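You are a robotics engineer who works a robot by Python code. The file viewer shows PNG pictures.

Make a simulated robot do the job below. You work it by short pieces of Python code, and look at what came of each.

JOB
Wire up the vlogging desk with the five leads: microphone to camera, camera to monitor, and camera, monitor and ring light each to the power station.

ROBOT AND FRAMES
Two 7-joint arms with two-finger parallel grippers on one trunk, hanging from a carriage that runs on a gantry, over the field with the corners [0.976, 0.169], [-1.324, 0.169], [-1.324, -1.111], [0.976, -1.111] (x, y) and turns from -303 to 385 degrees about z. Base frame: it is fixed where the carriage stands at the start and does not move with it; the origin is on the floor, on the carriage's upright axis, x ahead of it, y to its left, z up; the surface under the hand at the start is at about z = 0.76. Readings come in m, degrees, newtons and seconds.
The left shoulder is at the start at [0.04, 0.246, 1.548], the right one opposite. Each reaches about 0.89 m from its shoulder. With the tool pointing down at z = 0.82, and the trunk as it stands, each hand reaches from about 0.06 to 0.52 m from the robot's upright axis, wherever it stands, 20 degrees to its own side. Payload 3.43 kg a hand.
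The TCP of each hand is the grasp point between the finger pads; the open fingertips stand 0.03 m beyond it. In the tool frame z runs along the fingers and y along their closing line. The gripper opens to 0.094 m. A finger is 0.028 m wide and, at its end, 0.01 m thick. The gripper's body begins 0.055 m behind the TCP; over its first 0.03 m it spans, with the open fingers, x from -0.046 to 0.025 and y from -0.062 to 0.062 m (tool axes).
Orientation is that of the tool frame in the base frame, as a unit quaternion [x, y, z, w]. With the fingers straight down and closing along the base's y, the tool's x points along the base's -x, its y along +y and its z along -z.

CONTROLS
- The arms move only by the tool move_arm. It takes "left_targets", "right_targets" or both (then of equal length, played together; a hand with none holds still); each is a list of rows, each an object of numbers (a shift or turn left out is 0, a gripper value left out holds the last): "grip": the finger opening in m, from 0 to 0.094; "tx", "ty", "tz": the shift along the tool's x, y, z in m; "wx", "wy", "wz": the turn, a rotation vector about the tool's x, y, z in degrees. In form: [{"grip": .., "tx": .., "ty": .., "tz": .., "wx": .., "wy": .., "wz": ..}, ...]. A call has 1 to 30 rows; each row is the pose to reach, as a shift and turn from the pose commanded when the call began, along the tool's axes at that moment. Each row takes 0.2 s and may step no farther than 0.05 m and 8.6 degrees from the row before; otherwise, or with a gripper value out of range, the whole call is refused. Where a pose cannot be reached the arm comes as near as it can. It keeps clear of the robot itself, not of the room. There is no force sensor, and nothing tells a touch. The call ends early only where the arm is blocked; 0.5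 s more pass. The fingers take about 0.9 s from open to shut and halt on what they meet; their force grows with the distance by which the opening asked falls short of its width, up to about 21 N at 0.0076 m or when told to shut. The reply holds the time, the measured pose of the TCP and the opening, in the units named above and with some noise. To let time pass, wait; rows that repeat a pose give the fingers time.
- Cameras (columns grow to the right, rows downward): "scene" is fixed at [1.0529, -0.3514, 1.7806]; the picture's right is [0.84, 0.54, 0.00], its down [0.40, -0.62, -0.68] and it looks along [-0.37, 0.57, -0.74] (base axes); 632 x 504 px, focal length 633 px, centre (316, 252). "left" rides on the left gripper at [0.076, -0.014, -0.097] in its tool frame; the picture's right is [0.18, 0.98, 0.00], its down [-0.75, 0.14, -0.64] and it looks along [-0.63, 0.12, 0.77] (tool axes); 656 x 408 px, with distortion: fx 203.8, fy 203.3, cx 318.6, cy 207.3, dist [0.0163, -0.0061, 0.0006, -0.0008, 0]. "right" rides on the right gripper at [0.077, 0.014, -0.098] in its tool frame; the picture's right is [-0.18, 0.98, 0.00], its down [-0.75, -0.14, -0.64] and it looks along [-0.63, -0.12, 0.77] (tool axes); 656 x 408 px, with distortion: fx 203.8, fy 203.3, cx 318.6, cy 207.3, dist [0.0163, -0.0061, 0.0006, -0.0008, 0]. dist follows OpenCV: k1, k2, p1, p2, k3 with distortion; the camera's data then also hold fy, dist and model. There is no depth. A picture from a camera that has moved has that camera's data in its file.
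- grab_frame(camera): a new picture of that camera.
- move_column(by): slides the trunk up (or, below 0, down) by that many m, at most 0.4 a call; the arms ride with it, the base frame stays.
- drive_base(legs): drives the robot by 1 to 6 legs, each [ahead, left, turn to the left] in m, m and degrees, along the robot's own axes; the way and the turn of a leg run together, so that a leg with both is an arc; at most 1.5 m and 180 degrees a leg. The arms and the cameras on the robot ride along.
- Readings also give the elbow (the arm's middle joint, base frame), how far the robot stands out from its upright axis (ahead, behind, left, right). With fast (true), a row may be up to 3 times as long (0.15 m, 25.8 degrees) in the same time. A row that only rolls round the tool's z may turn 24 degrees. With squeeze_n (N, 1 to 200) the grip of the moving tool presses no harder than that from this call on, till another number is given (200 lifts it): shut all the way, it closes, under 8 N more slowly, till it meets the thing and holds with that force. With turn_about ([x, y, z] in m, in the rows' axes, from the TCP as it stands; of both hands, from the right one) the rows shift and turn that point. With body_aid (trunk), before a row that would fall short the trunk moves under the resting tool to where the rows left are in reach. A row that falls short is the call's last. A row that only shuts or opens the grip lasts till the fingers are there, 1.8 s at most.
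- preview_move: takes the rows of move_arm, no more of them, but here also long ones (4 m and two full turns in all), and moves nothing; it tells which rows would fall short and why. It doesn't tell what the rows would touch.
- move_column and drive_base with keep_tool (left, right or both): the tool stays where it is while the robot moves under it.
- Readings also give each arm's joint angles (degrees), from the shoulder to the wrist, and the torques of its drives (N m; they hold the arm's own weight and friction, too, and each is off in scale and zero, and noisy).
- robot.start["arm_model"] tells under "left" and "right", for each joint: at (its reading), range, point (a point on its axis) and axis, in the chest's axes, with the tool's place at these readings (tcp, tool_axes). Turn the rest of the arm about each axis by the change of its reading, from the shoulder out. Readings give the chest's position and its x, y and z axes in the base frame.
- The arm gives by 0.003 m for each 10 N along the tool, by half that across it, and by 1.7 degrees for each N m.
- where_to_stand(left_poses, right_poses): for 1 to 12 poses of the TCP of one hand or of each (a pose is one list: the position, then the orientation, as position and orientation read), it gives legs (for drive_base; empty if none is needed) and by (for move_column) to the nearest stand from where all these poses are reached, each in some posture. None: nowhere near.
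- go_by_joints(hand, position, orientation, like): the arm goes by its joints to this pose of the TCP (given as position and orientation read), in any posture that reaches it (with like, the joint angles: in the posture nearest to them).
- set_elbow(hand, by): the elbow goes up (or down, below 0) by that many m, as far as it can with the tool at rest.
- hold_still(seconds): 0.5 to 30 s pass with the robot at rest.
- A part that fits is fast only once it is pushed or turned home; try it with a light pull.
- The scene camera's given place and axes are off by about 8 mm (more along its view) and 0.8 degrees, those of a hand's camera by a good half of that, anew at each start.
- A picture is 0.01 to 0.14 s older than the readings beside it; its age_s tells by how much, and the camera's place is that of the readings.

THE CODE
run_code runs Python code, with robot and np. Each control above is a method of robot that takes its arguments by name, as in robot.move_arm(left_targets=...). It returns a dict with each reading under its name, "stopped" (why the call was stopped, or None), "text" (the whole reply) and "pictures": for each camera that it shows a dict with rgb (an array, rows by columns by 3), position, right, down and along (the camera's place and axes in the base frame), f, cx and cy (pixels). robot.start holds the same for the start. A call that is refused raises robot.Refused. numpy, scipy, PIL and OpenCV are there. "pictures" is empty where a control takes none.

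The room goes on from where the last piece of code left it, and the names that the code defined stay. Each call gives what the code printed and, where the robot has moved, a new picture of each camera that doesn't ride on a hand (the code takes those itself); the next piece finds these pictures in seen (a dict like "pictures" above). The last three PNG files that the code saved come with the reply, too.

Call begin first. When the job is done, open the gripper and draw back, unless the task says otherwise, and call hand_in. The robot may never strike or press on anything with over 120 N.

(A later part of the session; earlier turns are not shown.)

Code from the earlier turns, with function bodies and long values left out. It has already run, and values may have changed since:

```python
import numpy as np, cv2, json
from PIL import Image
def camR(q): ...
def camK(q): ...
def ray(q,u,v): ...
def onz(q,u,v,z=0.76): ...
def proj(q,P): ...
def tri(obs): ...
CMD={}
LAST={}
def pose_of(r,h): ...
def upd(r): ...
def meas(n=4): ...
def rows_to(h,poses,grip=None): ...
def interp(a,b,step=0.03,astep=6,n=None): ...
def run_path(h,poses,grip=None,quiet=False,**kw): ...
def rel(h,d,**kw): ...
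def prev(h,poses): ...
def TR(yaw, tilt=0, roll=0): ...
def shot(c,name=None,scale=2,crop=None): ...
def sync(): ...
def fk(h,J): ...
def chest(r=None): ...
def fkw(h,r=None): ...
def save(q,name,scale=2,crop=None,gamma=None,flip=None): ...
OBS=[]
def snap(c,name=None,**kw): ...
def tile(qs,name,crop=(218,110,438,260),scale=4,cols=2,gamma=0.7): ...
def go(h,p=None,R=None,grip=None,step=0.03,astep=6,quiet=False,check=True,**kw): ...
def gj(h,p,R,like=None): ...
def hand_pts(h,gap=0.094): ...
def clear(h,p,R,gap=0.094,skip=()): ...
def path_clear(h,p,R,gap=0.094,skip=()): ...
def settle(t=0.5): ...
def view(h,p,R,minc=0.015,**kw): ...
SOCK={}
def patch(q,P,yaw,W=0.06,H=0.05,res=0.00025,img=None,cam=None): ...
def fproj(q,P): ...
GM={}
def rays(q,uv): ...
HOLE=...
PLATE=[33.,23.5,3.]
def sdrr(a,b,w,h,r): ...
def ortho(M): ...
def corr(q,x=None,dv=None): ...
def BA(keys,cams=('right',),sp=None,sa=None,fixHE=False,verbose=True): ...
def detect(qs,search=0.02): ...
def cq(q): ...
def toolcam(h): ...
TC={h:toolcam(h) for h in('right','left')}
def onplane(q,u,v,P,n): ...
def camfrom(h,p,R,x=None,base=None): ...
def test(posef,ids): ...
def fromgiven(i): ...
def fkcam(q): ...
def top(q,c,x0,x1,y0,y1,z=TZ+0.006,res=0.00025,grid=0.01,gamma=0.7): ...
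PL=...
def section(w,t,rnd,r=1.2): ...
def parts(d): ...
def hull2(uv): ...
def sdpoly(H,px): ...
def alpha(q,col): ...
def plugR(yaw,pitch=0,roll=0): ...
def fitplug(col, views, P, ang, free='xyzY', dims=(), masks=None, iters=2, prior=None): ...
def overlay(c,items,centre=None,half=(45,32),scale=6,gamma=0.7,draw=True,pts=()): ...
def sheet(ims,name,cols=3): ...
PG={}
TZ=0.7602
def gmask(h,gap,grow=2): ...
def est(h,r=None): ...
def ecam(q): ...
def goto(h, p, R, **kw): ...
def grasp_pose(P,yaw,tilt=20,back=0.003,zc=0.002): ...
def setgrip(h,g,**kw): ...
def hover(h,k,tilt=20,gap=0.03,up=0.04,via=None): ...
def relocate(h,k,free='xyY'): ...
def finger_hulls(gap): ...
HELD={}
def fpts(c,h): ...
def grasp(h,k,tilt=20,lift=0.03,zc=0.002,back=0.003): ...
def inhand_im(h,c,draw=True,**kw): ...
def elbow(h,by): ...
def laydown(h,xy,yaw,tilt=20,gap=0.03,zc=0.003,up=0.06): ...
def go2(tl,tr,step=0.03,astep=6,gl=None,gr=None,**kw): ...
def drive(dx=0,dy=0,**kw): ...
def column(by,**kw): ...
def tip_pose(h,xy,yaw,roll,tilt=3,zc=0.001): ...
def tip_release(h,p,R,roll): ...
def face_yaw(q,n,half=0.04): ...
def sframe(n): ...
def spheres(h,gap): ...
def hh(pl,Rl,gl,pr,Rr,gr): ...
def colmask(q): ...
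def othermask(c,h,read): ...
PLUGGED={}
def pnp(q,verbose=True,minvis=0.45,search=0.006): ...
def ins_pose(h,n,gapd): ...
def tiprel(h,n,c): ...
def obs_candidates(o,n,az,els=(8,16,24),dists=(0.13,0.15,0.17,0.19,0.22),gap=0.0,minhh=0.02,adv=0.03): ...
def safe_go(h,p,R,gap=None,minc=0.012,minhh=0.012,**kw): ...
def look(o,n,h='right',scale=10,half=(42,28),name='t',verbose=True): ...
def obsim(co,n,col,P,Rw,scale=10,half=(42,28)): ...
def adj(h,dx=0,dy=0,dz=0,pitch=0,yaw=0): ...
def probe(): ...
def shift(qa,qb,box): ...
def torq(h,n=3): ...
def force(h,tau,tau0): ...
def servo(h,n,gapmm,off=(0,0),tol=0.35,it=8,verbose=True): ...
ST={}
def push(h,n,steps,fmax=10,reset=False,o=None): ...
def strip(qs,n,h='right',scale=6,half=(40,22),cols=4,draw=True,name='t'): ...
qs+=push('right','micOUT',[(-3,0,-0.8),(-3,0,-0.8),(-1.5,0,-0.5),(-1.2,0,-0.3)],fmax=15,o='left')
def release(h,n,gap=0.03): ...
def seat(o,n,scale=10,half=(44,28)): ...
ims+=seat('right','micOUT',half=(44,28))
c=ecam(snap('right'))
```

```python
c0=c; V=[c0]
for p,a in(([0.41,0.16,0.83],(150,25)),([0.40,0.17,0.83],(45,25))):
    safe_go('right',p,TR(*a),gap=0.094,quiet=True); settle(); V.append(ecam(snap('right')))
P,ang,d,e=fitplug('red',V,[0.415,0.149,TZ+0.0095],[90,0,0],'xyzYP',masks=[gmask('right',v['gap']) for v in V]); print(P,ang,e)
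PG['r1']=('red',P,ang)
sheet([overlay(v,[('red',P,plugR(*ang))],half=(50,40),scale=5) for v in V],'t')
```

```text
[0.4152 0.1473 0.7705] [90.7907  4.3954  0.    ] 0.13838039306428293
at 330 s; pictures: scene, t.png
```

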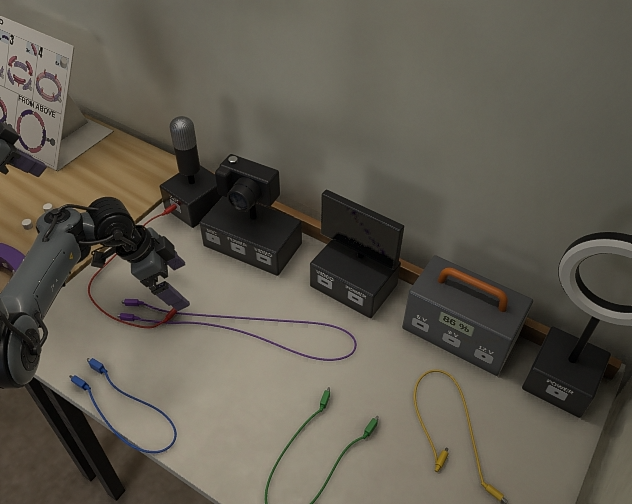

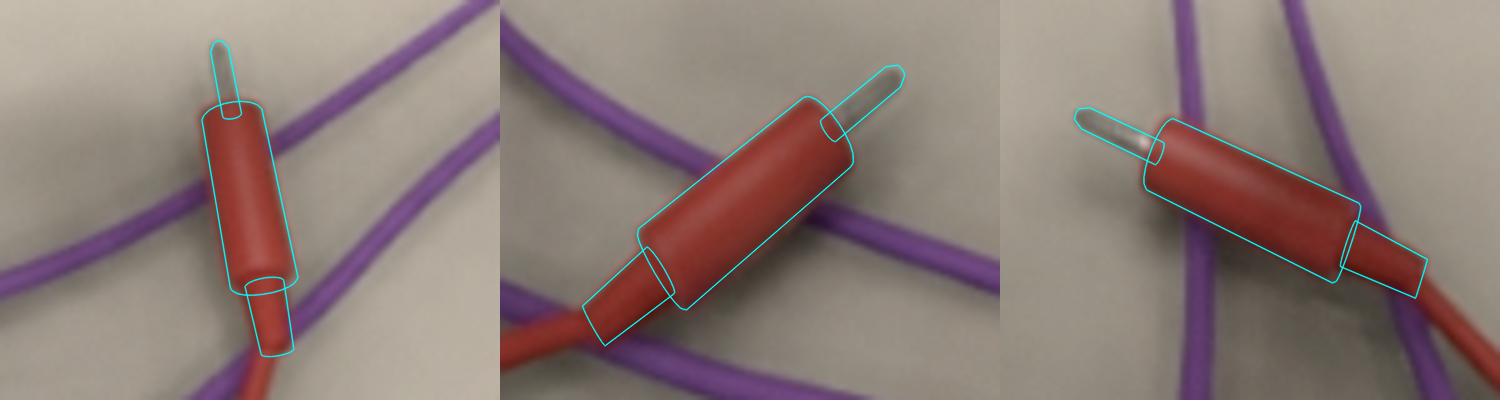

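```python
safe_go('right',[0.415,0.14,0.85],TR(90,15),gap=0.026,quiet=True)
im=hover('right','r1',tilt=15,gap=0.026)
ims=grasp('right','r1',tilt=15,zc=0.0048,back=0.0,lift=0.05)
assert LAST['right_finger_gap']>0.008
safe_go('right',[0.33,0.13,0.97],TR(85,15),quiet=True)
safe_go('right',[0.26,0.10,0.93],TR(80,15),quiet=True)
safe_go('right',[0.28,0.18,0.84],TR(75,15),quiet=True)
laydown('right',(0.29,0.225),75,tilt=11,zc=0.0025,gap=0.028)
PG['r1'][1][2]=TZ+0.0056
im2=relocate('right','r1'); sheet([ims[1],im2],'t'); snap('right','right',gamma=0.8,scale=1.3)
```

```text
clear (np.float64(0.042200000000000015), 'table', 16)
r1 [0.415  0.1484 0.7705] [90.4  4.4  0. ] moved [-0.1  1.1  0. ] e 0.114 J [-22.6, 3.2, -7.8, 104.9, 5.4, -67.1, 2.6]
at grasp err [1.  1.8 0.2]
gap 0.0109 plug in tool [-11.3411   0.      31.6536]
gap 0.0109
r1 [0.2819 0.1978 0.7658] [109.6   0.    0.2] moved [ -8.2 -26.7   0. ] e 0.1 J [2.5, 5.1, -34.1, 88.4, 14.6, -80.0, 34.8]
at 350 s; pictures: scene, t.png, right.png
```

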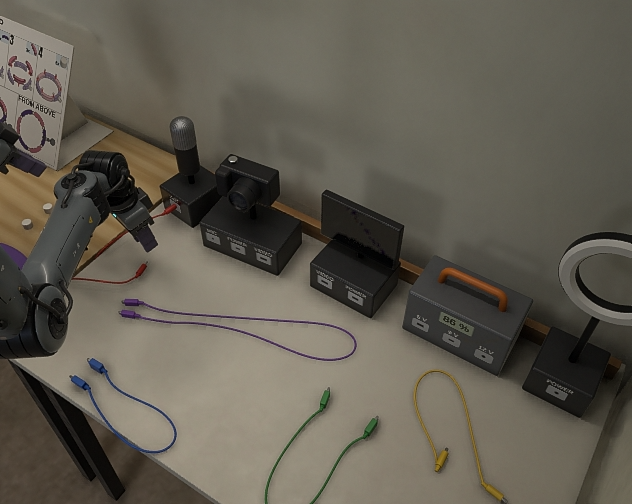

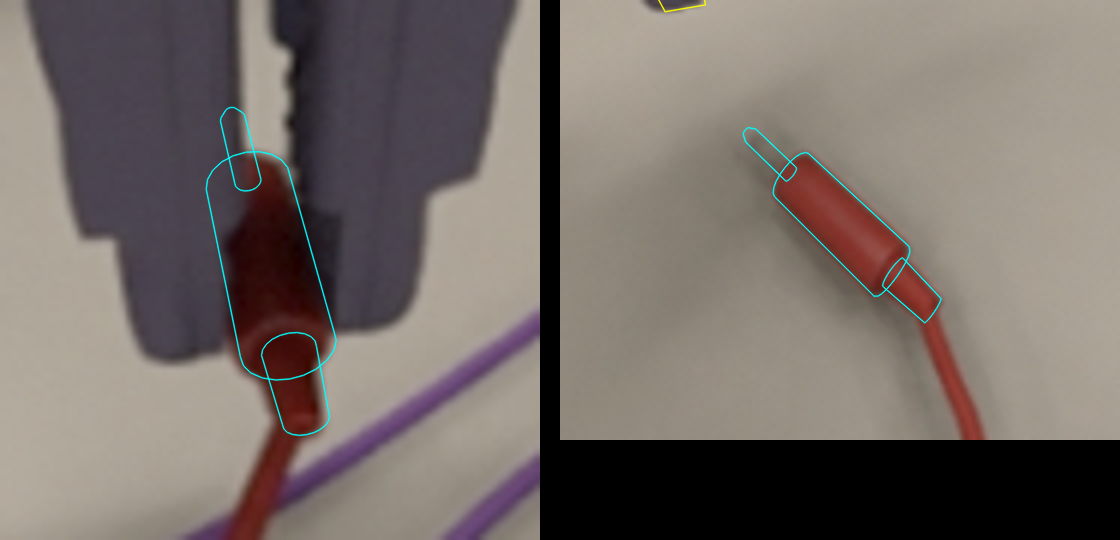

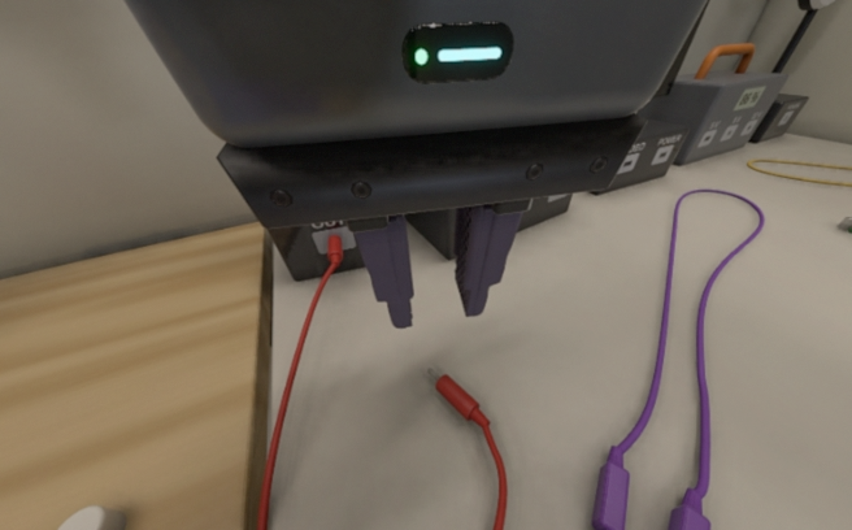

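```python
def toolview(h,q):
    o=dict(TC[h]); o.update(rgb=q['rgb'],id=q['id']); return o
def grasp(h,k,tilt=15,lift=0.04,zc=0.0008,back=0.004,tol=0.8):
    col,P,ang=PG[k]; p,R=grasp_pose(P,ang[0],tilt,zc=zc,back=back)
    goto(h,p+[0,0,0.012],R,quiet=True,step=0.015); settle()
    for i in range(3):
        goto(h,p,R,quiet=True,step=0.006); settle()
        c0=pnp(snap(h),False)
        P,ang,_,e=fitplug(col,[c0],PG[k][1],PG[k][2],'xyY',masks=[gmask(h,c0['gap'])],iters=1,prior=[1,1,1,1,1,1]); PG[k]=(col,P,ang)
        p,R=grasp_pose(P,ang[0],tilt,zc=zc,back=back); err=plugR(ang[0]).inv().apply(c0['tp']-p)*1000
        print('grasp err (along, side, up)',np.round(err,1),'plates',len(c0['D']))
        if abs(err[0])<1.2 and abs(err[1])<2 and abs(err[2])<tol: break
        p=p-(c0['tp']-est(h)[0])
    g=setgrip(h,0.0); Pt=c0['tR'].inv().apply(P-c0['tp']); Pt[1]=0
    HELD[h]=dict(k=k,col=col,P=Pt,R=TR(ang[0],tilt).inv()*plugR(*ang))
    rel(h,[0,0,lift],quiet=True,step=0.01); settle()
    c=ecam(snap(h)); print('gap',g,LAST[h+'_finger_gap'],'plug in tool',np.round(Pt*1000,1))
    return [overlay(c0,[(col,P,plugR(*ang))],half=(35,40),scale=6),inhand_im(h,c,half=(35,40))]
im=hover('right','r1',tilt=15,gap=0.028)
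ims=grasp('right','r1'); sheet(ims,'u')
assert LAST['right_finger_gap']>0.008
n='camMIC'; p,R=ins_pose('right',n,0.012)
safe_go('right',p-sframe(n).apply([0.03,0,-0.005]),R,quiet=True); goto('right',p,R,step=0.015); settle()
C=obs_candidates('left',n,75)+obs_candidates('left',n,68)
for t in C[:4]+C[-3:]: print('  ',np.round(t[:7],3),t[7])
```

```text
clear (np.float64(0.042200000000000015), 'table', 16)
r1 [0.2806 0.1989 0.7658] [107.8   0.    0.2] moved [-1.3  1.1  0. ] e 0.105 J [-5.6, 8.8, -28.7, 93.7, -6.2, -69.4, 16.5]
grasp err (along, side, up) [ 0.3 -0.1 -1.2] plates 2
grasp err (along, side, up) [ 0.5 -0.3 -0.9] plates 2
grasp err (along, side, up) [0.3 0.5 0.9] plates 2
gap 0.0104 0.0104 plug in tool [-16.6   0.   34.2]
right at [0.383  0.2642 0.8312] err mm [-0.5  1.6  0.9] ang 0.37 gap 0.0104 J [2.5, 5.3, -12.8, 82.3, -9.2, -68.3, 16.6]
   [  1.564  16.      0.22  -29.4    60.      0.056   0.026] [0.3045 0.1785 0.8809]
   [  1.421   8.      0.22  -29.4    60.      0.041   0.032] [0.2985 0.1762 0.8509]
   [  1.28    8.      0.22  -29.4    50.      0.037   0.023] [0.2996 0.1756 0.8271]
   [  1.222   8.      0.22  -19.4    60.      0.041   0.032] [0.3061 0.1987 0.8509]
   [ 1.013  8.     0.22  -9.4   50.     0.037  0.024] [0.3109 0.2219 0.8271]
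   [  1.421   8.      0.22  -22.4    60.      0.043   0.024] [0.3151 0.1675 0.8509]
   [  1.222   8.      0.22  -12.4    60.      0.043   0.026] [0.32   0.1907 0.8509]
at 363 s; pictures: scene, u.png
```

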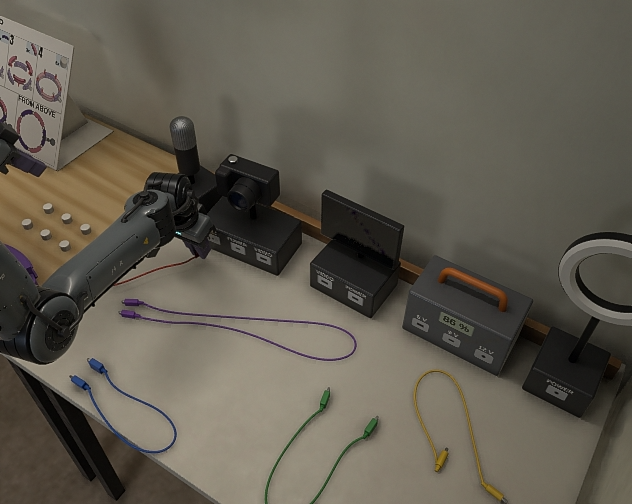

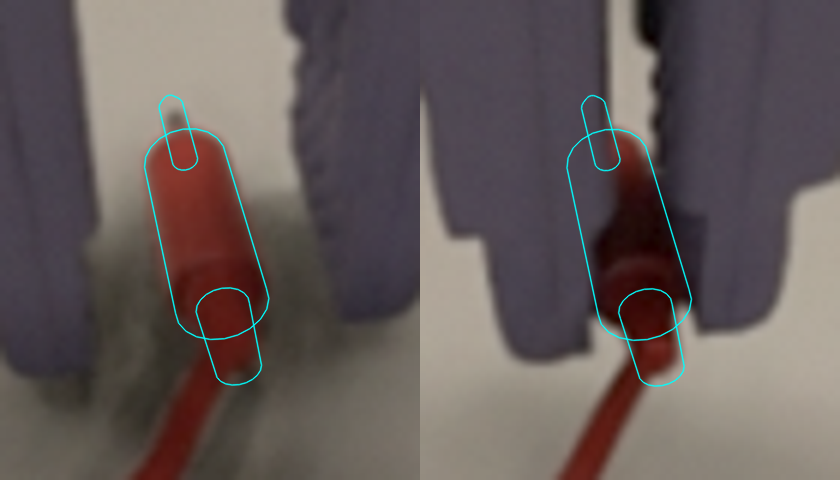

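```python
t=C[0]
safe_go('left',[0.20,0.17,0.93],TR(20,45),quiet=True)
safe_go('left',t[7],t[8]); settle(); print(LAST['left_elbow'])
ch,co,ims=look('left',n,half=(48,28)); sheet(ims,'t',2); print(tiprel('right',n,ch)); save(OBS[-1],'left',1.3,gamma=0.7)
```

```text
left at [0.303  0.1787 0.8826] err mm [-1.5  0.2  1.7] ang 0.36 gap 0.0 J [39.8, -12.9, 16.2, 5.1, -68.1, -56.9, -63.2]
[0.0181, 0.0623, 1.1866]
right pnp {'camPWR': np.float64(0.48), 'camVID': np.float64(1.0), 'monVID': np.float64(1.0), 'monPWR': np.float64(0.99)} shift [-0.76 -0.27  1.21] [0.01 0.07 0.03] sd [0.2  0.48 0.35] res 0.39
left pnp {'camMIC': np.float64(1.0)} shift [ 0.24 -0.93 -0.35] [-0.03  0.   -0.02] sd [0.92 0.47 0.43] res 0.0
(array([-13.1591,  -0.3346,   1.3385]), array([ 0.1002, -0.0161,  0.3886]))
at 369 s; pictures: scene, t.png, left.png
```

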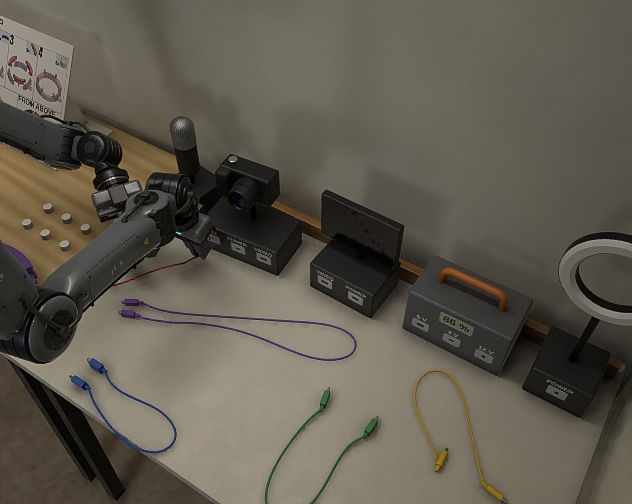

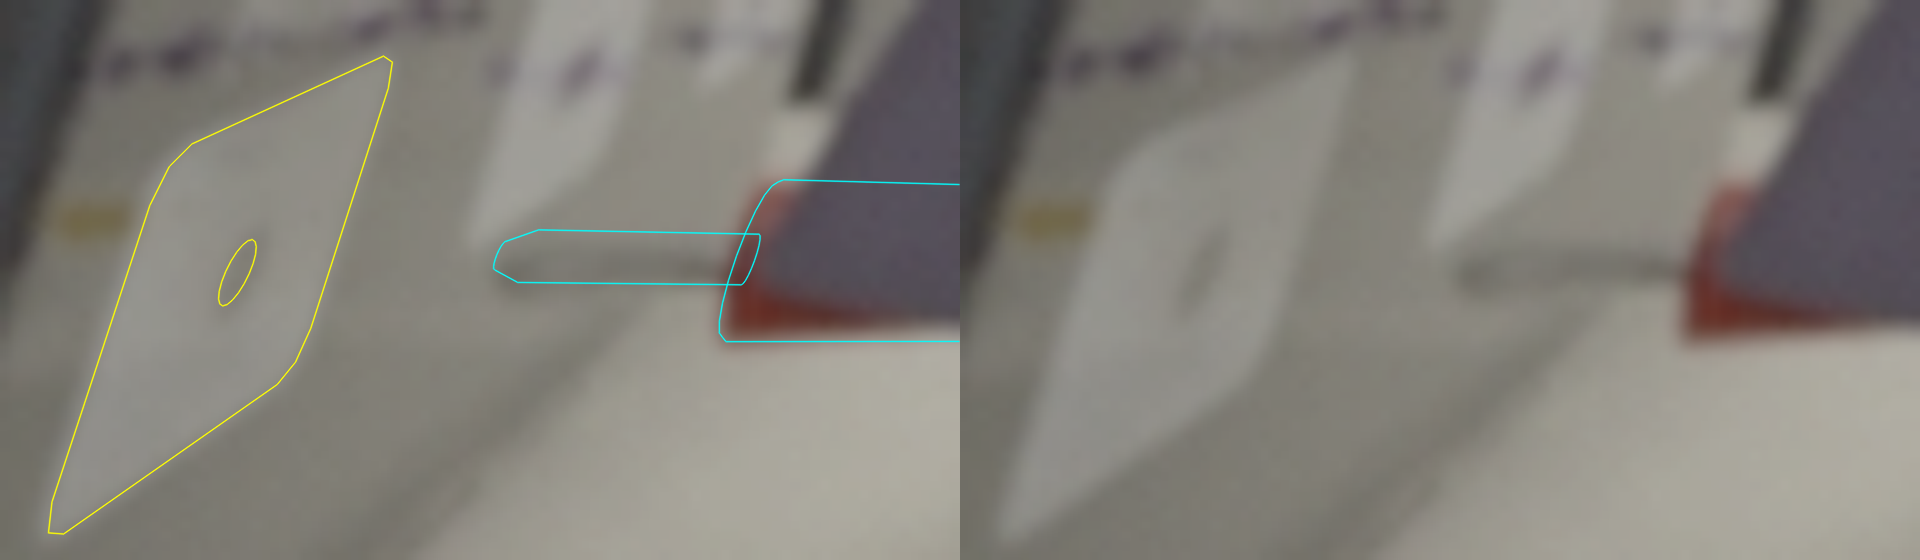

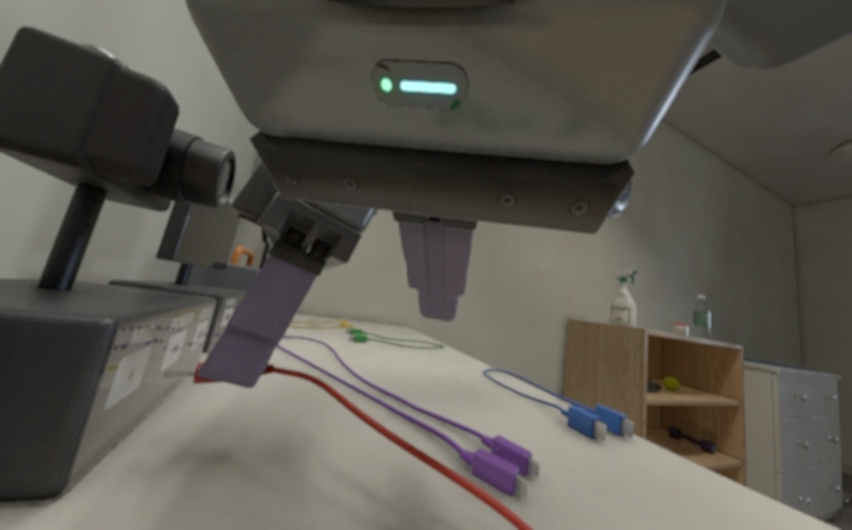

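```python
def reframe(c,P,R):
    o=dict(c); M=R.inv().as_matrix()@camR(c); o.update(position=R.inv().apply(c['position']-P),right=M[:,0],down=M[:,1],along=M[:,2]); return o
def nearfinger_mask(co,ch,grow=1):
    side=np.sign(ch['tR'].inv().apply(co['position']-ch['tp'])[1]); m=np.zeros((408,656),np.uint8)
    for H in finger_hulls(ch['gap']):
        if np.sign(H[:,1].mean())==side: cv2.fillConvexPoly(m,np.round(hull2(fproj(co,ch['tR'].apply(H)+ch['tp']))*16).astype(np.int32),1,cv2.LINE_8,4)
    return cv2.dilate(m,np.ones((2*grow+1,)*2,np.uint8))>0
def ownmask(h,gap):
    m=gmask(h,gap,1).astype(np.uint8)
    for s in(-1,1):   # pad ridge that stands in a little
        H=np.array([[x,s*(gap/2+t),z] for x in(-.0145,.0145) for z in(.013,-.06) for t in(-0.0012,.005)])
        cv2.fillConvexPoly(m,np.round(hull2(fproj(TC[h],H))*16).astype(np.int32),1,cv2.LINE_8,4)
    return m>0
def fit_inhand(h,pairs,free='xzP',apply=True):
    H=HELD[h]; vs=[];ms=[]
    for ch,co in pairs:
        P=ch['tp']+ch['tR'].apply(H['P']); Rw=ch['tR']*H['R']
        vs.append(reframe(ch,P,Rw)); ms.append(ownmask(h,ch['gap']))
        if co is not None: vs.append(reframe(co,P,Rw)); ms.append(nearfinger_mask(co,ch)|gmask(co['cam'],co['gap']))
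    P,a,_,e=fitplug(H['col'],vs,[0,0,0],[0,0,0],free,masks=ms,iters=1,prior=[3,1,3,1,10,3]); print('in-hand change mm',np.round(P*1000,2),'deg',np.round(a,1),'e',round(e,3))
    if apply: H['P']=H['P']+H['R'].apply(P); H['R']=H['R']*plugR(*a)
def show(h,n,ch,co,name='t',half=(60,25),scale=8):
    H=HELD[h]; P=ch['tp']+ch['tR'].apply(H['P']); Rw=ch['tR']*H['R']
    Rs=sframe(n); k,hw,hh_=HOLE[n]
    hole=SOCK[n]+Rs.apply(np.c_[np.zeros(20 if k=='o' else 12),section(hw,hh_,k=='o',0.3)])/1000
    plate=SOCK[n]+Rs.apply(np.c_[np.zeros(12),section(PLATE[0],PLATE[1],False,3)])/1000
    ce=fproj(co,P-Rw.apply([0.002,0,0]))[0]
    a=[overlay(co,[(H['col'],P,Rw)],centre=ce,half=half,scale=scale,pts=[hole,plate] if d else [],draw=d,gamma=0.6) for d in(True,False)]
    b=inhand_im(h,ch,half=(28,half[1]*2),scale=scale,gamma=0.5)
    Image.fromarray(np.hstack([np.vstack(a),b])).save(name+'.png')
fit_inhand('right',[(ch,co)]); show('right',n,ch,co,half=(70,25)); print(tiprel('right',n,ch))
```

```text
in-hand change mm [ 0.38  0.   -0.08] deg [ 0.  -4.5  0. ] e 0.235
(array([-12.819 ,  -0.3259,   0.1523]), array([ 0.1311, -4.5594,  0.3899]))
at 369 s; pictures: t.png
```

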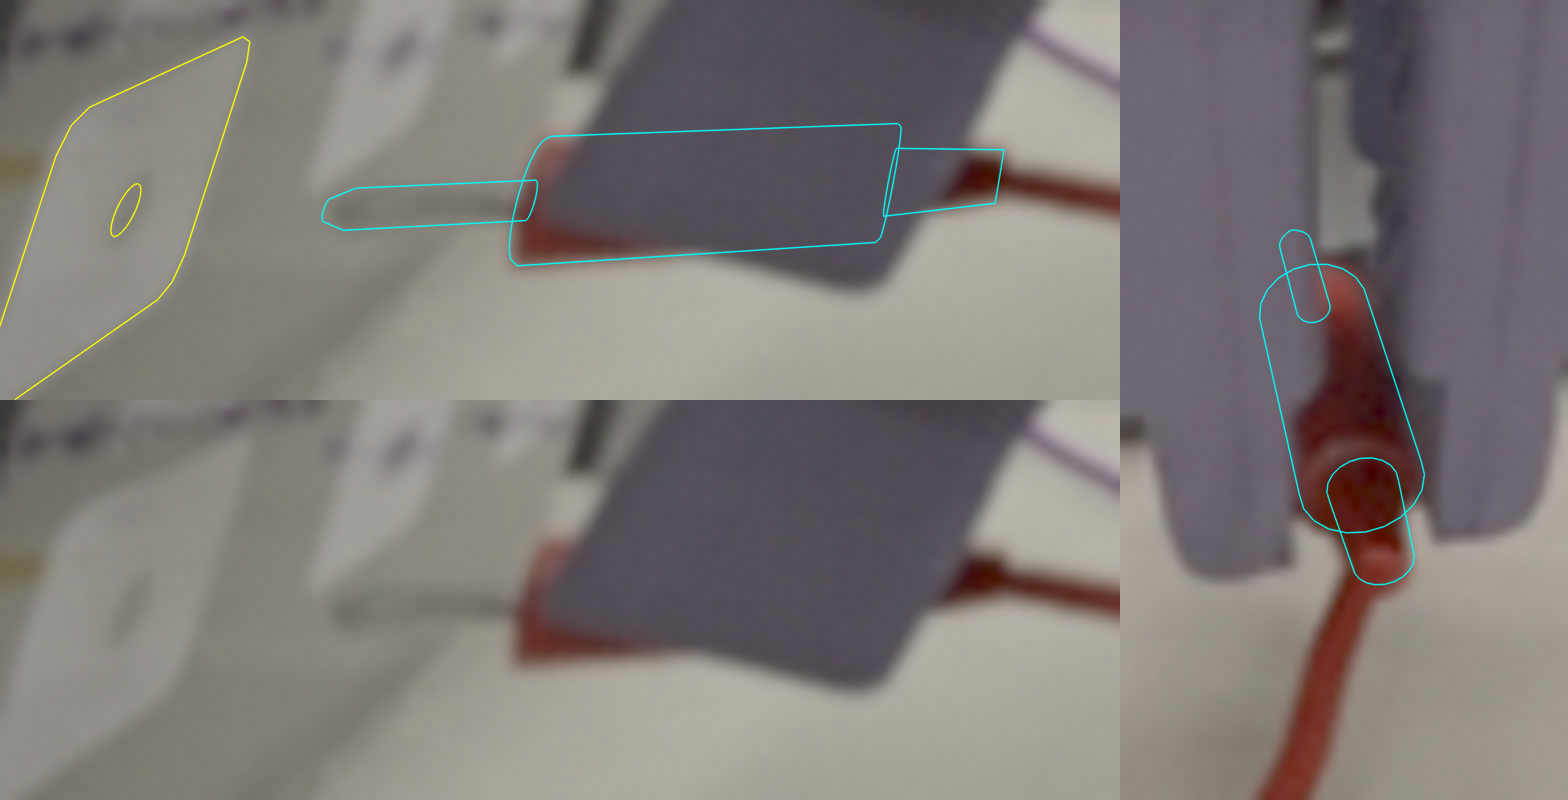

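```python
def insert(h,n,fmax=14,entry_f=5,o=None,maxsteps=24,reset=True):
    Rs=sframe(n); l=PL[HELD[h]['col']]['l']
    if reset:
        c=pnp(snap(h),False); ST.update(tau0=torq(h),t0=tiprel(h,n,c)[0],cmd=np.zeros(3)); ST['t']=ST['t0']; ST['F']=np.zeros(3)
    log=[]
    for i in range(maxsteps):
        F=ST['F']; t=ST['t']; lat=np.where(np.abs(F[1:])>1.2,np.clip(-F[1:]*0.15,-0.7,0.7),0)
        d=np.r_[1.2 if t[0]<2.5 else 1.5,lat]
        go(h,CMD[h][0]+Rs.apply(d)/1000,step=0.003,quiet=True,check=False); ST['cmd']+=d
        F=Rs.inv().apply(force(h,torq(h,2),ST['tau0'])); c=pnp(snap(h),False); t,a=tiprel(h,n,c); ST.update(F=F,t=t)
        print('cmd',np.round(ST['t0']+ST['cmd'],1),'cam',np.round(t,1),'F',np.round(F,1),len(c['D']))
        if t[0]<2.0 and F[0]>entry_f: print('BLOCKED at entry'); return False
        if F[0]>fmax: print('force limit at depth',round(t[0],1),'of',l); return t[0]>l-1.2
        if t[0]>l+3: print('too deep?'); return False
    return False
def pulltest(h,n,fpull=-3):
    Rs=sframe(n); d0=ST['t'][0]
    for i in range(12):
        F=ST['F']
        if F[0]<fpull: break
        dx=-min(3.0,max(1.0,(F[0]-fpull)/2.6)); d=np.r_[dx,np.clip(-F[1:]*0.12,-0.6,0.6)+[0,dx*0.3]]
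        go(h,CMD[h][0]+Rs.apply(d)/1000,step=0.004,quiet=True,check=False); ST['cmd']+=d
        F=Rs.inv().apply(force(h,torq(h,2),ST['tau0'])); c=pnp(snap(h),False); t,a=tiprel(h,n,c); ST.update(F=F,t=t)
        print('pull cmd',np.round(ST['t0']+ST['cmd'],1),'cam',np.round(t,1),'F',np.round(F,1))
        if t[0]<d0-1.5: print('CAME OUT'); return False
    ok=ST['F'][0]<fpull
    d=np.r_[(2-ST['F'][0])/2.6,0,0.4]; go(h,CMD[h][0]+Rs.apply(d)/1000,step=0.004,quiet=True,check=False); settle()
    return ok
c=servo('right',n,2.5)
ch,co,_=look('left',n,verbose=False); show('right',n,ch,co,half=(70,25))
ok=insert('right',n); print(ok)
```

```text
servo tip [-12.8   -0.35   0.14] ang [ 0.13 -4.56  0.39] 4
servo tip [-4.4  -1.22 -1.05] ang [-0.   -0.14 -0.38] 4
servo tip [-2.44 -0.27  0.88] ang [-0.02 -0.13 -0.39] 4
servo tip [-3.04  0.6   0.82] ang [-0.01 -0.17 -0.39] 4
servo tip [-1.83  0.64 -0.47] ang [-0.01 -0.13 -0.37] 4
servo tip [-1.94  0.55 -0.53] ang [-0.01 -0.13 -0.38] 4
servo tip [-2.79  0.05 -0.66] ang [-0.02 -0.15 -0.39] 4
servo tip [-1.94  0.61  0.42] ang [-0.01 -0.17 -0.38] 4
no plates
cmd [-0.7  0.6  0.4] cam [-1.5 -0.3  0.3] F [ 0.2 -0.1 -0.3] 4
cmd [0.5 0.6 0.4] cam [-0.1 -0.8  0.2] F [ 0.2 -0.  -0.3] 4
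cmd [1.7 0.6 0.4] cam [1.4 0.3 0.2] F [ 0.2 -0.2 -0.2] 4
cmd [2.9 0.6 0.4] cam [ 2.8 -0.2  0.1] F [ 0.2 -0.1 -0.2] 4
cmd [4.4 0.6 0.4] cam [ 3.7 -0.1  0. ] F [ 1.1 -0.7 -0.3] 4
cmd [5.9 0.6 0.4] cam [ 4.1 -0.1  0.2] F [ 2.5 -0.9  0.7] 4
cmd [7.4 0.6 0.4] cam [ 6.5 -0.6 -0.4] F [ 4.1 -0.2 -0.6] 4
cmd [8.9 0.6 0.4] cam [ 9.  -0.6 -0.3] F [ 3.1 -0.7  1.3] 4
cmd [10.4  0.6  0.2] cam [ 9.1 -0.7 -0.3] F [ 3.4 -0.6  0.6] 4
cmd [11.9  0.6  0.2] cam [ 9.7 -0.6 -0.2] F [ 4.9 -1.4 -1.1] 3
cmd [13.4  0.8  0.2] cam [10.5 -0.7 -0.3] F [ 6.8 -0.7 -2.3] 3
cmd [14.9  0.8  0.6] cam [10.7 -0.6 -0.4] F [ 7.2 -0.7 -1.5] 3
cmd [16.4  0.8  0.8] cam [11.2 -0.6 -0.9] F [ 9.4 -1.4 -2.6] 3
cmd [17.9  1.   1.2] cam [11.9 -0.7 -1. ] F [10.8 -0.9 -2.5] 3
cmd [19.4  1.   1.6] cam [14.8 -0.6 -1. ] F [8.8 0.2 0.1] 3
cmd [20.9  1.   1.6] cam [15.5 -0.7 -1. ] F [ 8.9  0.2 -0. ] 3
cmd [22.4  1.   1.6] cam [16.  -0.7 -1. ] F [11.4 -0.4 -1.1] 3
cmd [23.9  1.   1.6] cam [16.  -0.8 -1. ] F [15.  -1.2 -3. ] 3
force limit at depth 16.0 of 14
True
at 404 s; pictures: scene, t.png
```

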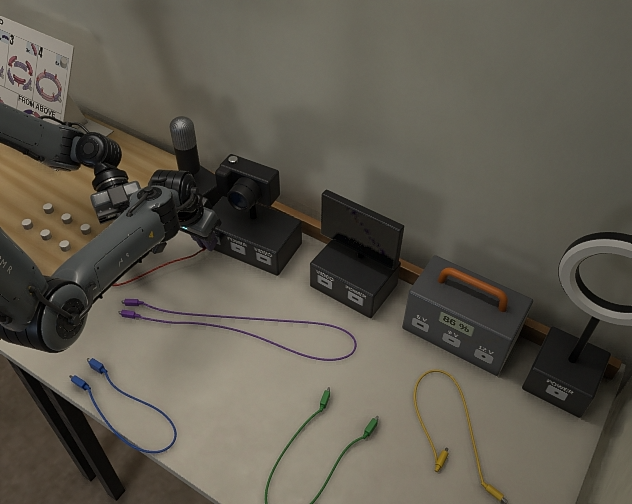

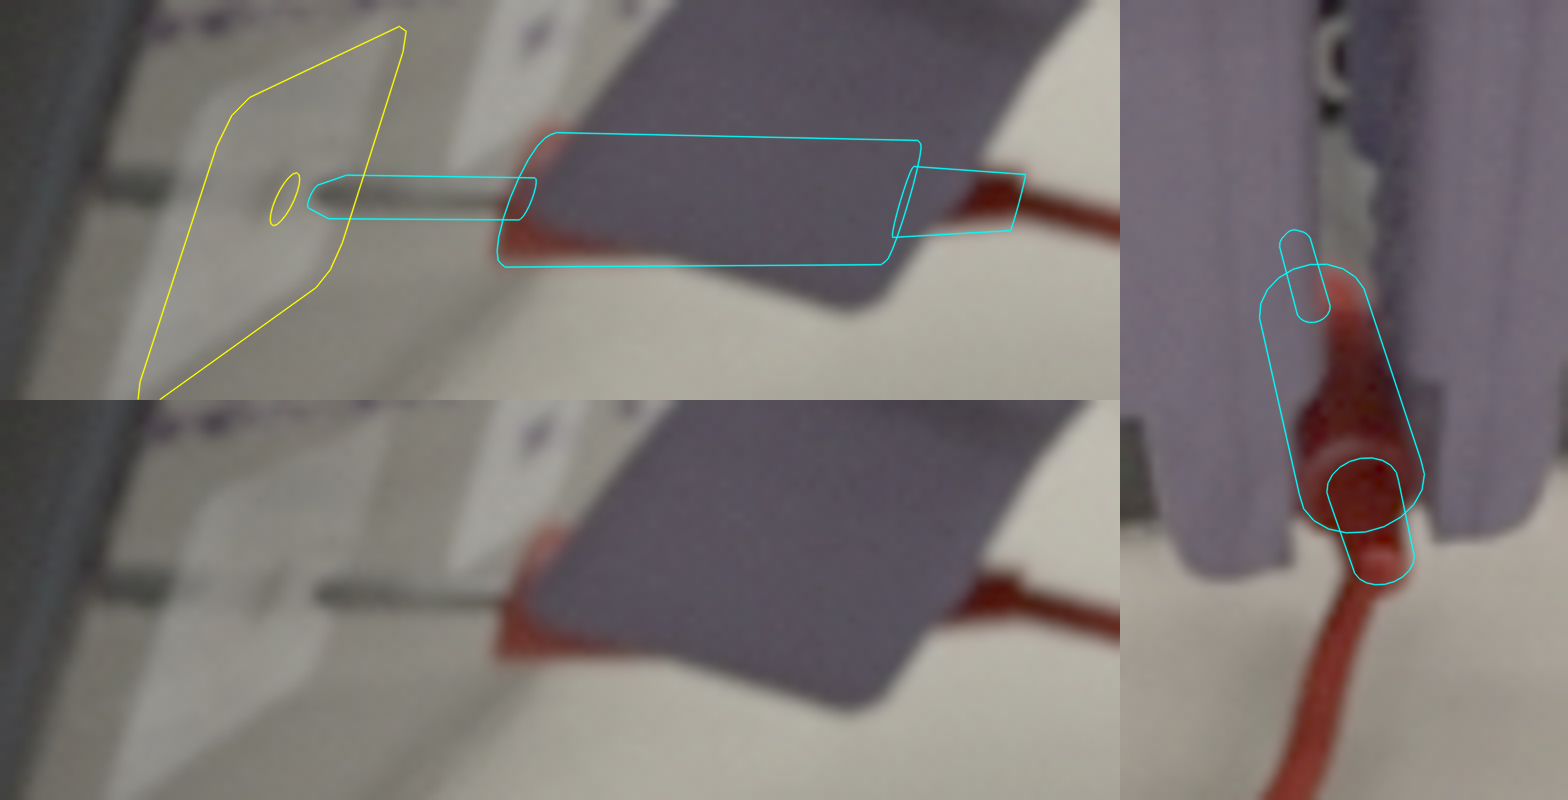

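```python
ok=pulltest('right',n); print(ok)
assert ok
release('right',n)
ims=seat('left',n,scale=8,half=(55,28)); sheet(ims,'t',2)
```

```text
pull cmd [20.9  1.2  1. ] cam [16.1 -0.8 -1. ] F [12.  -1.  -3.1]
pull cmd [17.9  1.3  0.5] cam [16.1 -0.8 -0.9] F [ 8.1  0.1 -2.8]
pull cmd [14.9  1.3 -0.1] cam [16.1 -0.8 -0.6] F [-0.1  1.7  0.5]
pull cmd [13.7  1.1 -0.5] cam [16.1 -0.8 -0.5] F [-3.8  0.9  1.9]
True
no plates
at 414 s; pictures: scene, t.png
```

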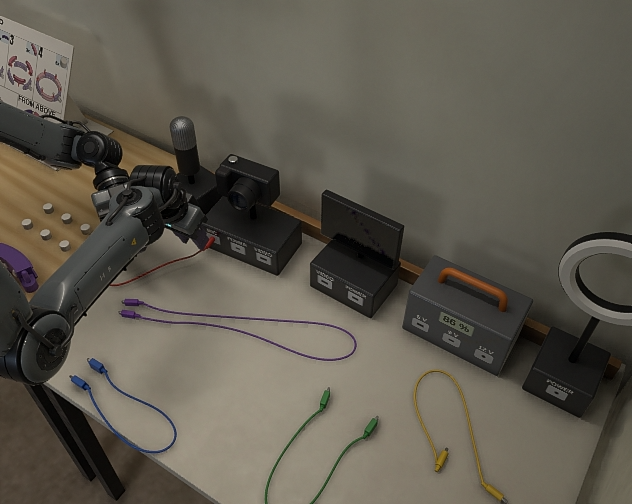

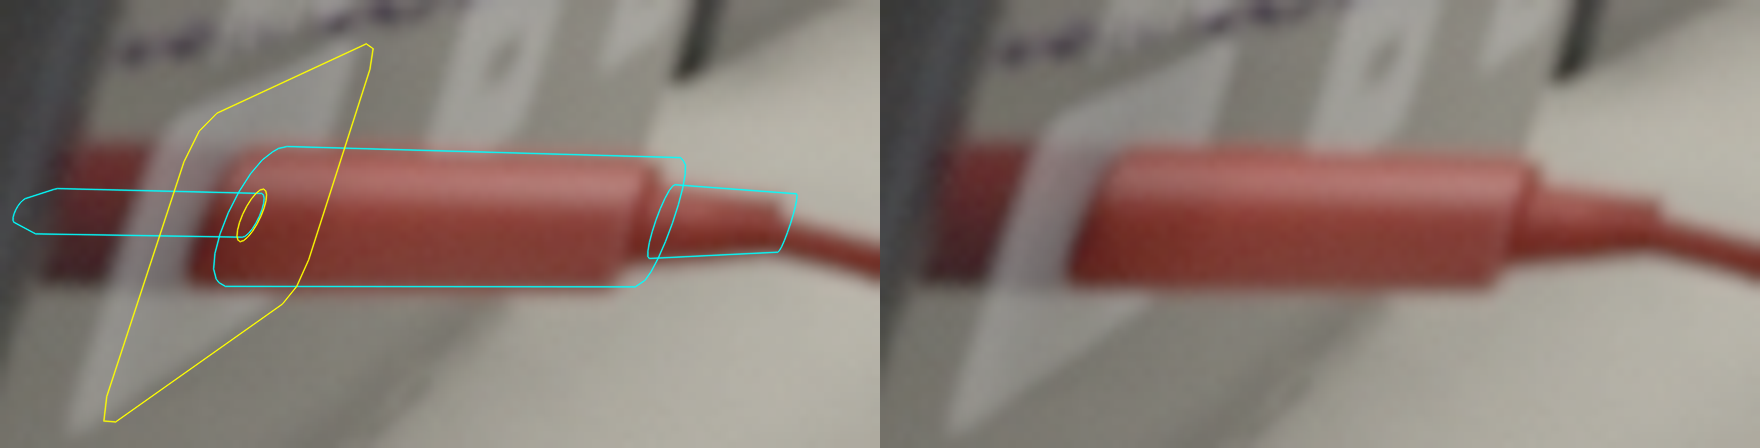

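```python
safe_go('right',[0.47,0.18,0.92],TR(90,20),quiet=True)
safe_go('left',[0.20,0.14,0.95],TR(20,45))
safe_go('left',[0.13,0.13,0.95],TR(70,25))
drive(0.22,-0.14)
print(LAST['left_joint angles'],LAST['right_joint angles'])
```

```text
PREVIEW: left hand would fall short: row 2 (row 2: the arm would meet the robot's body; short by 0.013 m and 5.0 degrees; another posture of the arm reaches the last pose; with body_aid the robot looks for a place from which the rows are in reach)
Traceback (most recent call last):
  File "code66", line 3, in <module>
    safe_go('left',[0.20,0.14,0.95],TR(20,45))
    ~~~~~~~^^^^^^^^^^^^^^^^^^^^^^^^^^^^^^^^^^^
  File "code50", line 7, in safe_go
    return go(h,p,R,grip=gap,**kw)
  File "code10", line 7, in go
    if 'every row is in reach' not in t: print('PREVIEW:',t); raise RuntimeError('not in reach')
                                                              ^^^^^^^^^^^^^^^^^^^^^^^^^^^^^^^^^^
RuntimeError: not in reach
at 416 s; pictures: scene
```

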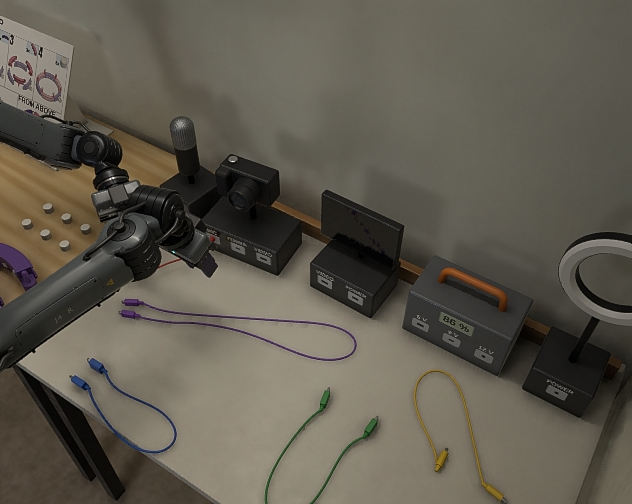

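```python
column(0.10)
drive(0.22,-0.14)
r=gj('left',[0.30,0.0,1.02],TR(90,15),[-15,15,-15,110,0,-75,20])
column(-0.10)
print(LAST['left_joint angles'],LAST['right_joint angles'])
```

```text
column None [0.198, -0.2159, 1.5227] [0.3033 0.1774 0.9799] [0.4714 0.1794 1.0202]
drive None [0.422, -0.3561, 89.5] [0.5285 0.0395 0.9814] [0.6955 0.0385 1.0203] [0.54, 0.094, 0.315, 0.341]
None [ 0.2994 -0.0002  1.019 ] [-10.4, 17.0, -33.1, 114.1, 7.9, -83.9, 29.1] [0.0922, -0.3468, 1.1967]
column None [0.4231, -0.3534, 1.4255] [ 0.299  -0.0013  0.9198] [0.696  0.0392 0.9208]
[-10.3, 16.9, -33.8, 113.8, 10.6, -83.7, 27.0] [-16.8, 0.7, 8.0, 113.0, -22.0, -75.4, 15.4]
at 428 s; pictures: scene
```

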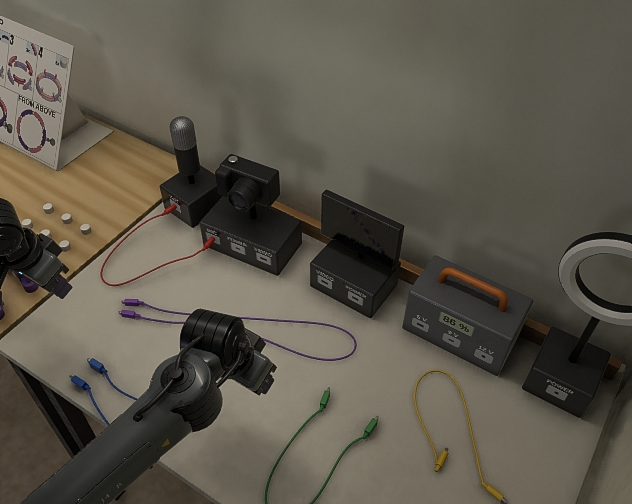

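```python
def hoverA(h,k,gap=0.026,up=0.045,front=0.007):
    col,P,ang=PG[k]; p,R=grasp_pose(P,ang[0],0,back=front-0.028,zc=0.0015)
    safe_go(h,p+[0,0,up],R,gap=gap,quiet=True); settle(0.7)
    return relocate(h,k)
safe_go('left',[0.33,-0.03,0.88],TR(140,5),gap=0.026)
vA=ecam(snap('left'))
im=hoverA('left','b1'); vB=ecam(OBS[-1]); vC=fkcam(OBS[29])
o=fitplug('blue',[vA,vB,vC],PG['b1'][1],PG['b1'][2],'xyzY',('L','w','t'),masks=[gmask('left',vA['gap']),gmask('left',vB['gap']),GM['right']]); print(o)
sheet([im,overlay(vA,[('blue',o[0],plugR(*o[1]))],half=(70,55),scale=4)],'t')
```

```text
left at [ 0.3322 -0.0298  0.8795] err mm [ 2.2  0.2 -0.5] ang 0.52 gap 0.0261 J [-4.2, 12.2, -44.4, 102.7, 33.9, -91.8, 61.3]
b1 [ 0.3698 -0.0354  0.7722] [181.2   0.   90. ] moved [1.8 1.3 0. ] e 0.129 J [-6.6, 0.1, -38.6, 91.7, 48.1, -84.8, 82.4]
(array([ 0.3687, -0.0356,  0.7701]), array([181.3757,   0.    ,  90.    ]), {'L': np.float64(27.11728744928349), 'w': np.float64(20.845291318585353), 't': np.float64(11.665460361922076), 'rnd': False, 'l': 9, 'tw': 14, 'tt': 4.5}, np.float64(0.11633013012212201))
at 433 s; pictures: scene, t.png
```

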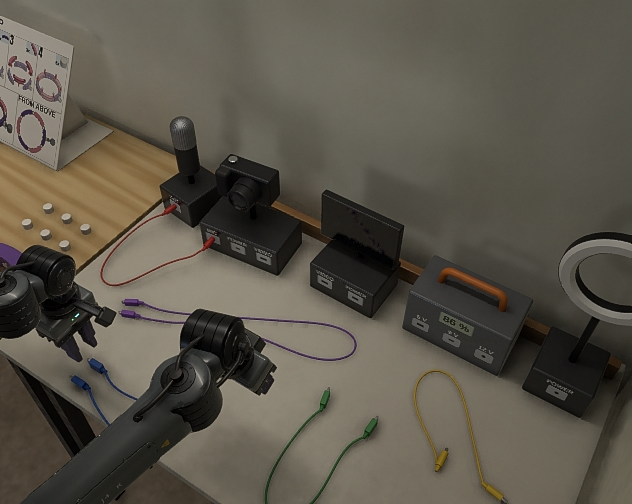

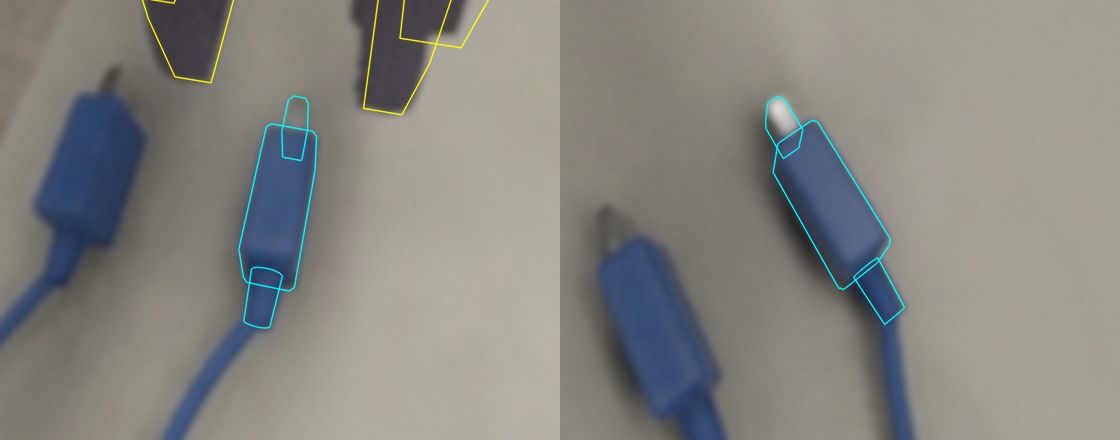

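```python
PL['blue'].update(w=20.4,t=11.3,L=27.6)
PG['b1']=('blue',np.array([*o[0][:2],TZ+0.0102]),o[1]); PG['b2'][1][2]=TZ+0.0102
ims=grasp('left','b1',tilt=0,zc=0.002,back=0.007-0.028,lift=0.04,tol=1.2); sheet(ims,'t')
assert LAST['left_finger_gap']>0.008
def B_rel(tilt=15,front=0.0095,over=0.007):
    # plug pose in the receiving tool: wide side along the closing line
    R=TR(0,tilt); cf=R.apply([-.014,0,.03]); p=np.array([-front,0,-over])-cf   # tool position in the plug's frame
    return R.inv().apply(-p),R.inv()
def handover_poses(P,yaw,roll=45,**kw):
    HA=HELD['left']; RA=TR(yaw,0,-roll); pA=np.array(P)-RA.apply(HA['P'])
    Rw=RA*HA['R']
    Pt,Rt=B_rel(**kw)
    # choose the flip of the plug frame that puts the right hand on the upper right side
    for fl in(0,180):
        Rp=Rw*plugR(0,0,fl); RB=Rp*Rt.inv()
        if RB.apply([0,0,1])[2]<0: break
    return pA,RA,np.array(P)-RB.apply(Pt),RB,Pt,Rt
pA,RA,pB,RB,Pt,Rt=handover_poses([0.43,0.02,0.85],90); print(pA,pB,Pt,RB.as_matrix())
safe_go('left',[0.38,-0.01,0.88],TR(135,0),quiet=True)
safe_go('left',pA,RA); settle()
fit=ecam(snap('left')); print(hh(pA,RA,0.011,pB,RB,0.034))
```

```text
no plates
grasp err (along, side, up) [-0.2  2.   1.2] plates 0
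no plates
grasp err (along, side, up) [ 0.3 -1.2 -1.2] plates 0
no plates
grasp err (along, side, up) [-0.2 -0.6  0.3] plates 0
gap 0.0111 0.0111 plug in tool [ 6.8  0.  22.1]
[0.4144 0.0268 0.8656] [ 0.443  -0.0108  0.863 ] [-0.025   0.      0.0257] [[-0.183  -0.7071 -0.683 ]
 [-0.9659  0.      0.2588]
 [-0.183   0.7071 -0.683 ]]
left at [0.4145 0.0282 0.8647] err mm [ 0.1  1.4 -0.9] ang 0.33 gap 0.011 J [7.7, 9.4, -19.6, 76.1, -68.4, -30.9, 83.2]
0.0028125629396252693
at 448 s; pictures: scene, t.png
```

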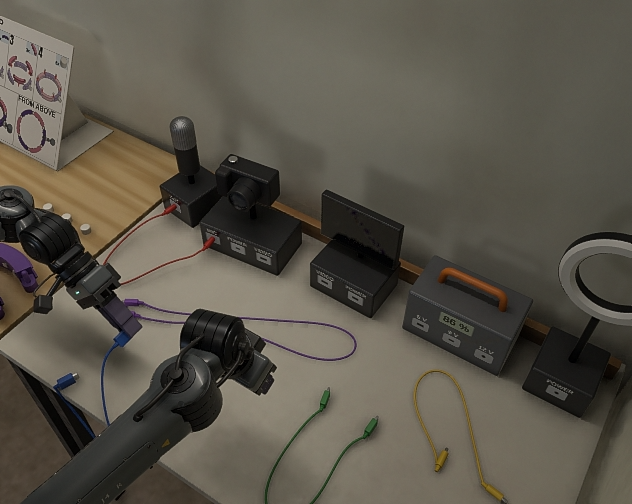

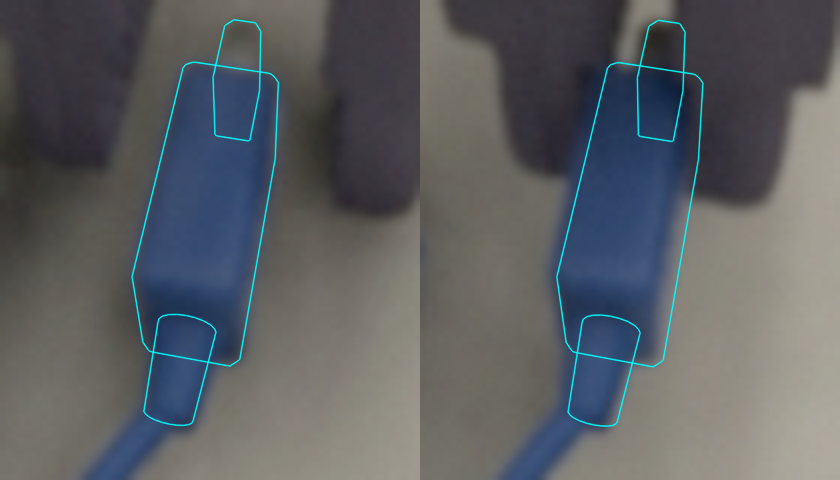

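```python
pre=pB-RB.apply([0,0,0.035])
safe_go('right',pre+[0.08,0,0.04],TR(90,15,25),gap=0.034)
safe_go('right',pre,RB,gap=0.034,minhh=0.005); settle()
ca=ecam(snap('left')); cb=ecam(snap('right'))
HA=HELD['left']; Pw=ca['tp']+ca['tR'].apply(HA['P']); Rw=ca['tR']*HA['R']
sheet([overlay(c,[('blue',Pw,Rw)],half=(60,50),scale=6,pts=fpts(cb,'right')[::2]+fpts(ca,'left')[::2]) for c in(ca,cb)],'t')
print(prev('right',interp(CMD['right'],(pB,RB),0.005)))
```

```text
right at [ 0.5457 -0.0218  0.9268] err mm [-1.2 -2.  -0.1] ang 0.29 gap 0.0346 J [-13.2, 18.0, -10.0, 114.3, -65.8, -53.5, 88.7]
right at [ 0.4656 -0.0186  0.8875] err mm [-1.3  1.2  0.6] ang 0.14 gap 0.0346 J [-14.2, 11.0, -12.0, 99.8, -54.5, -33.3, 74.1]
every row is in reach
at 453 s; pictures: scene, t.png
```

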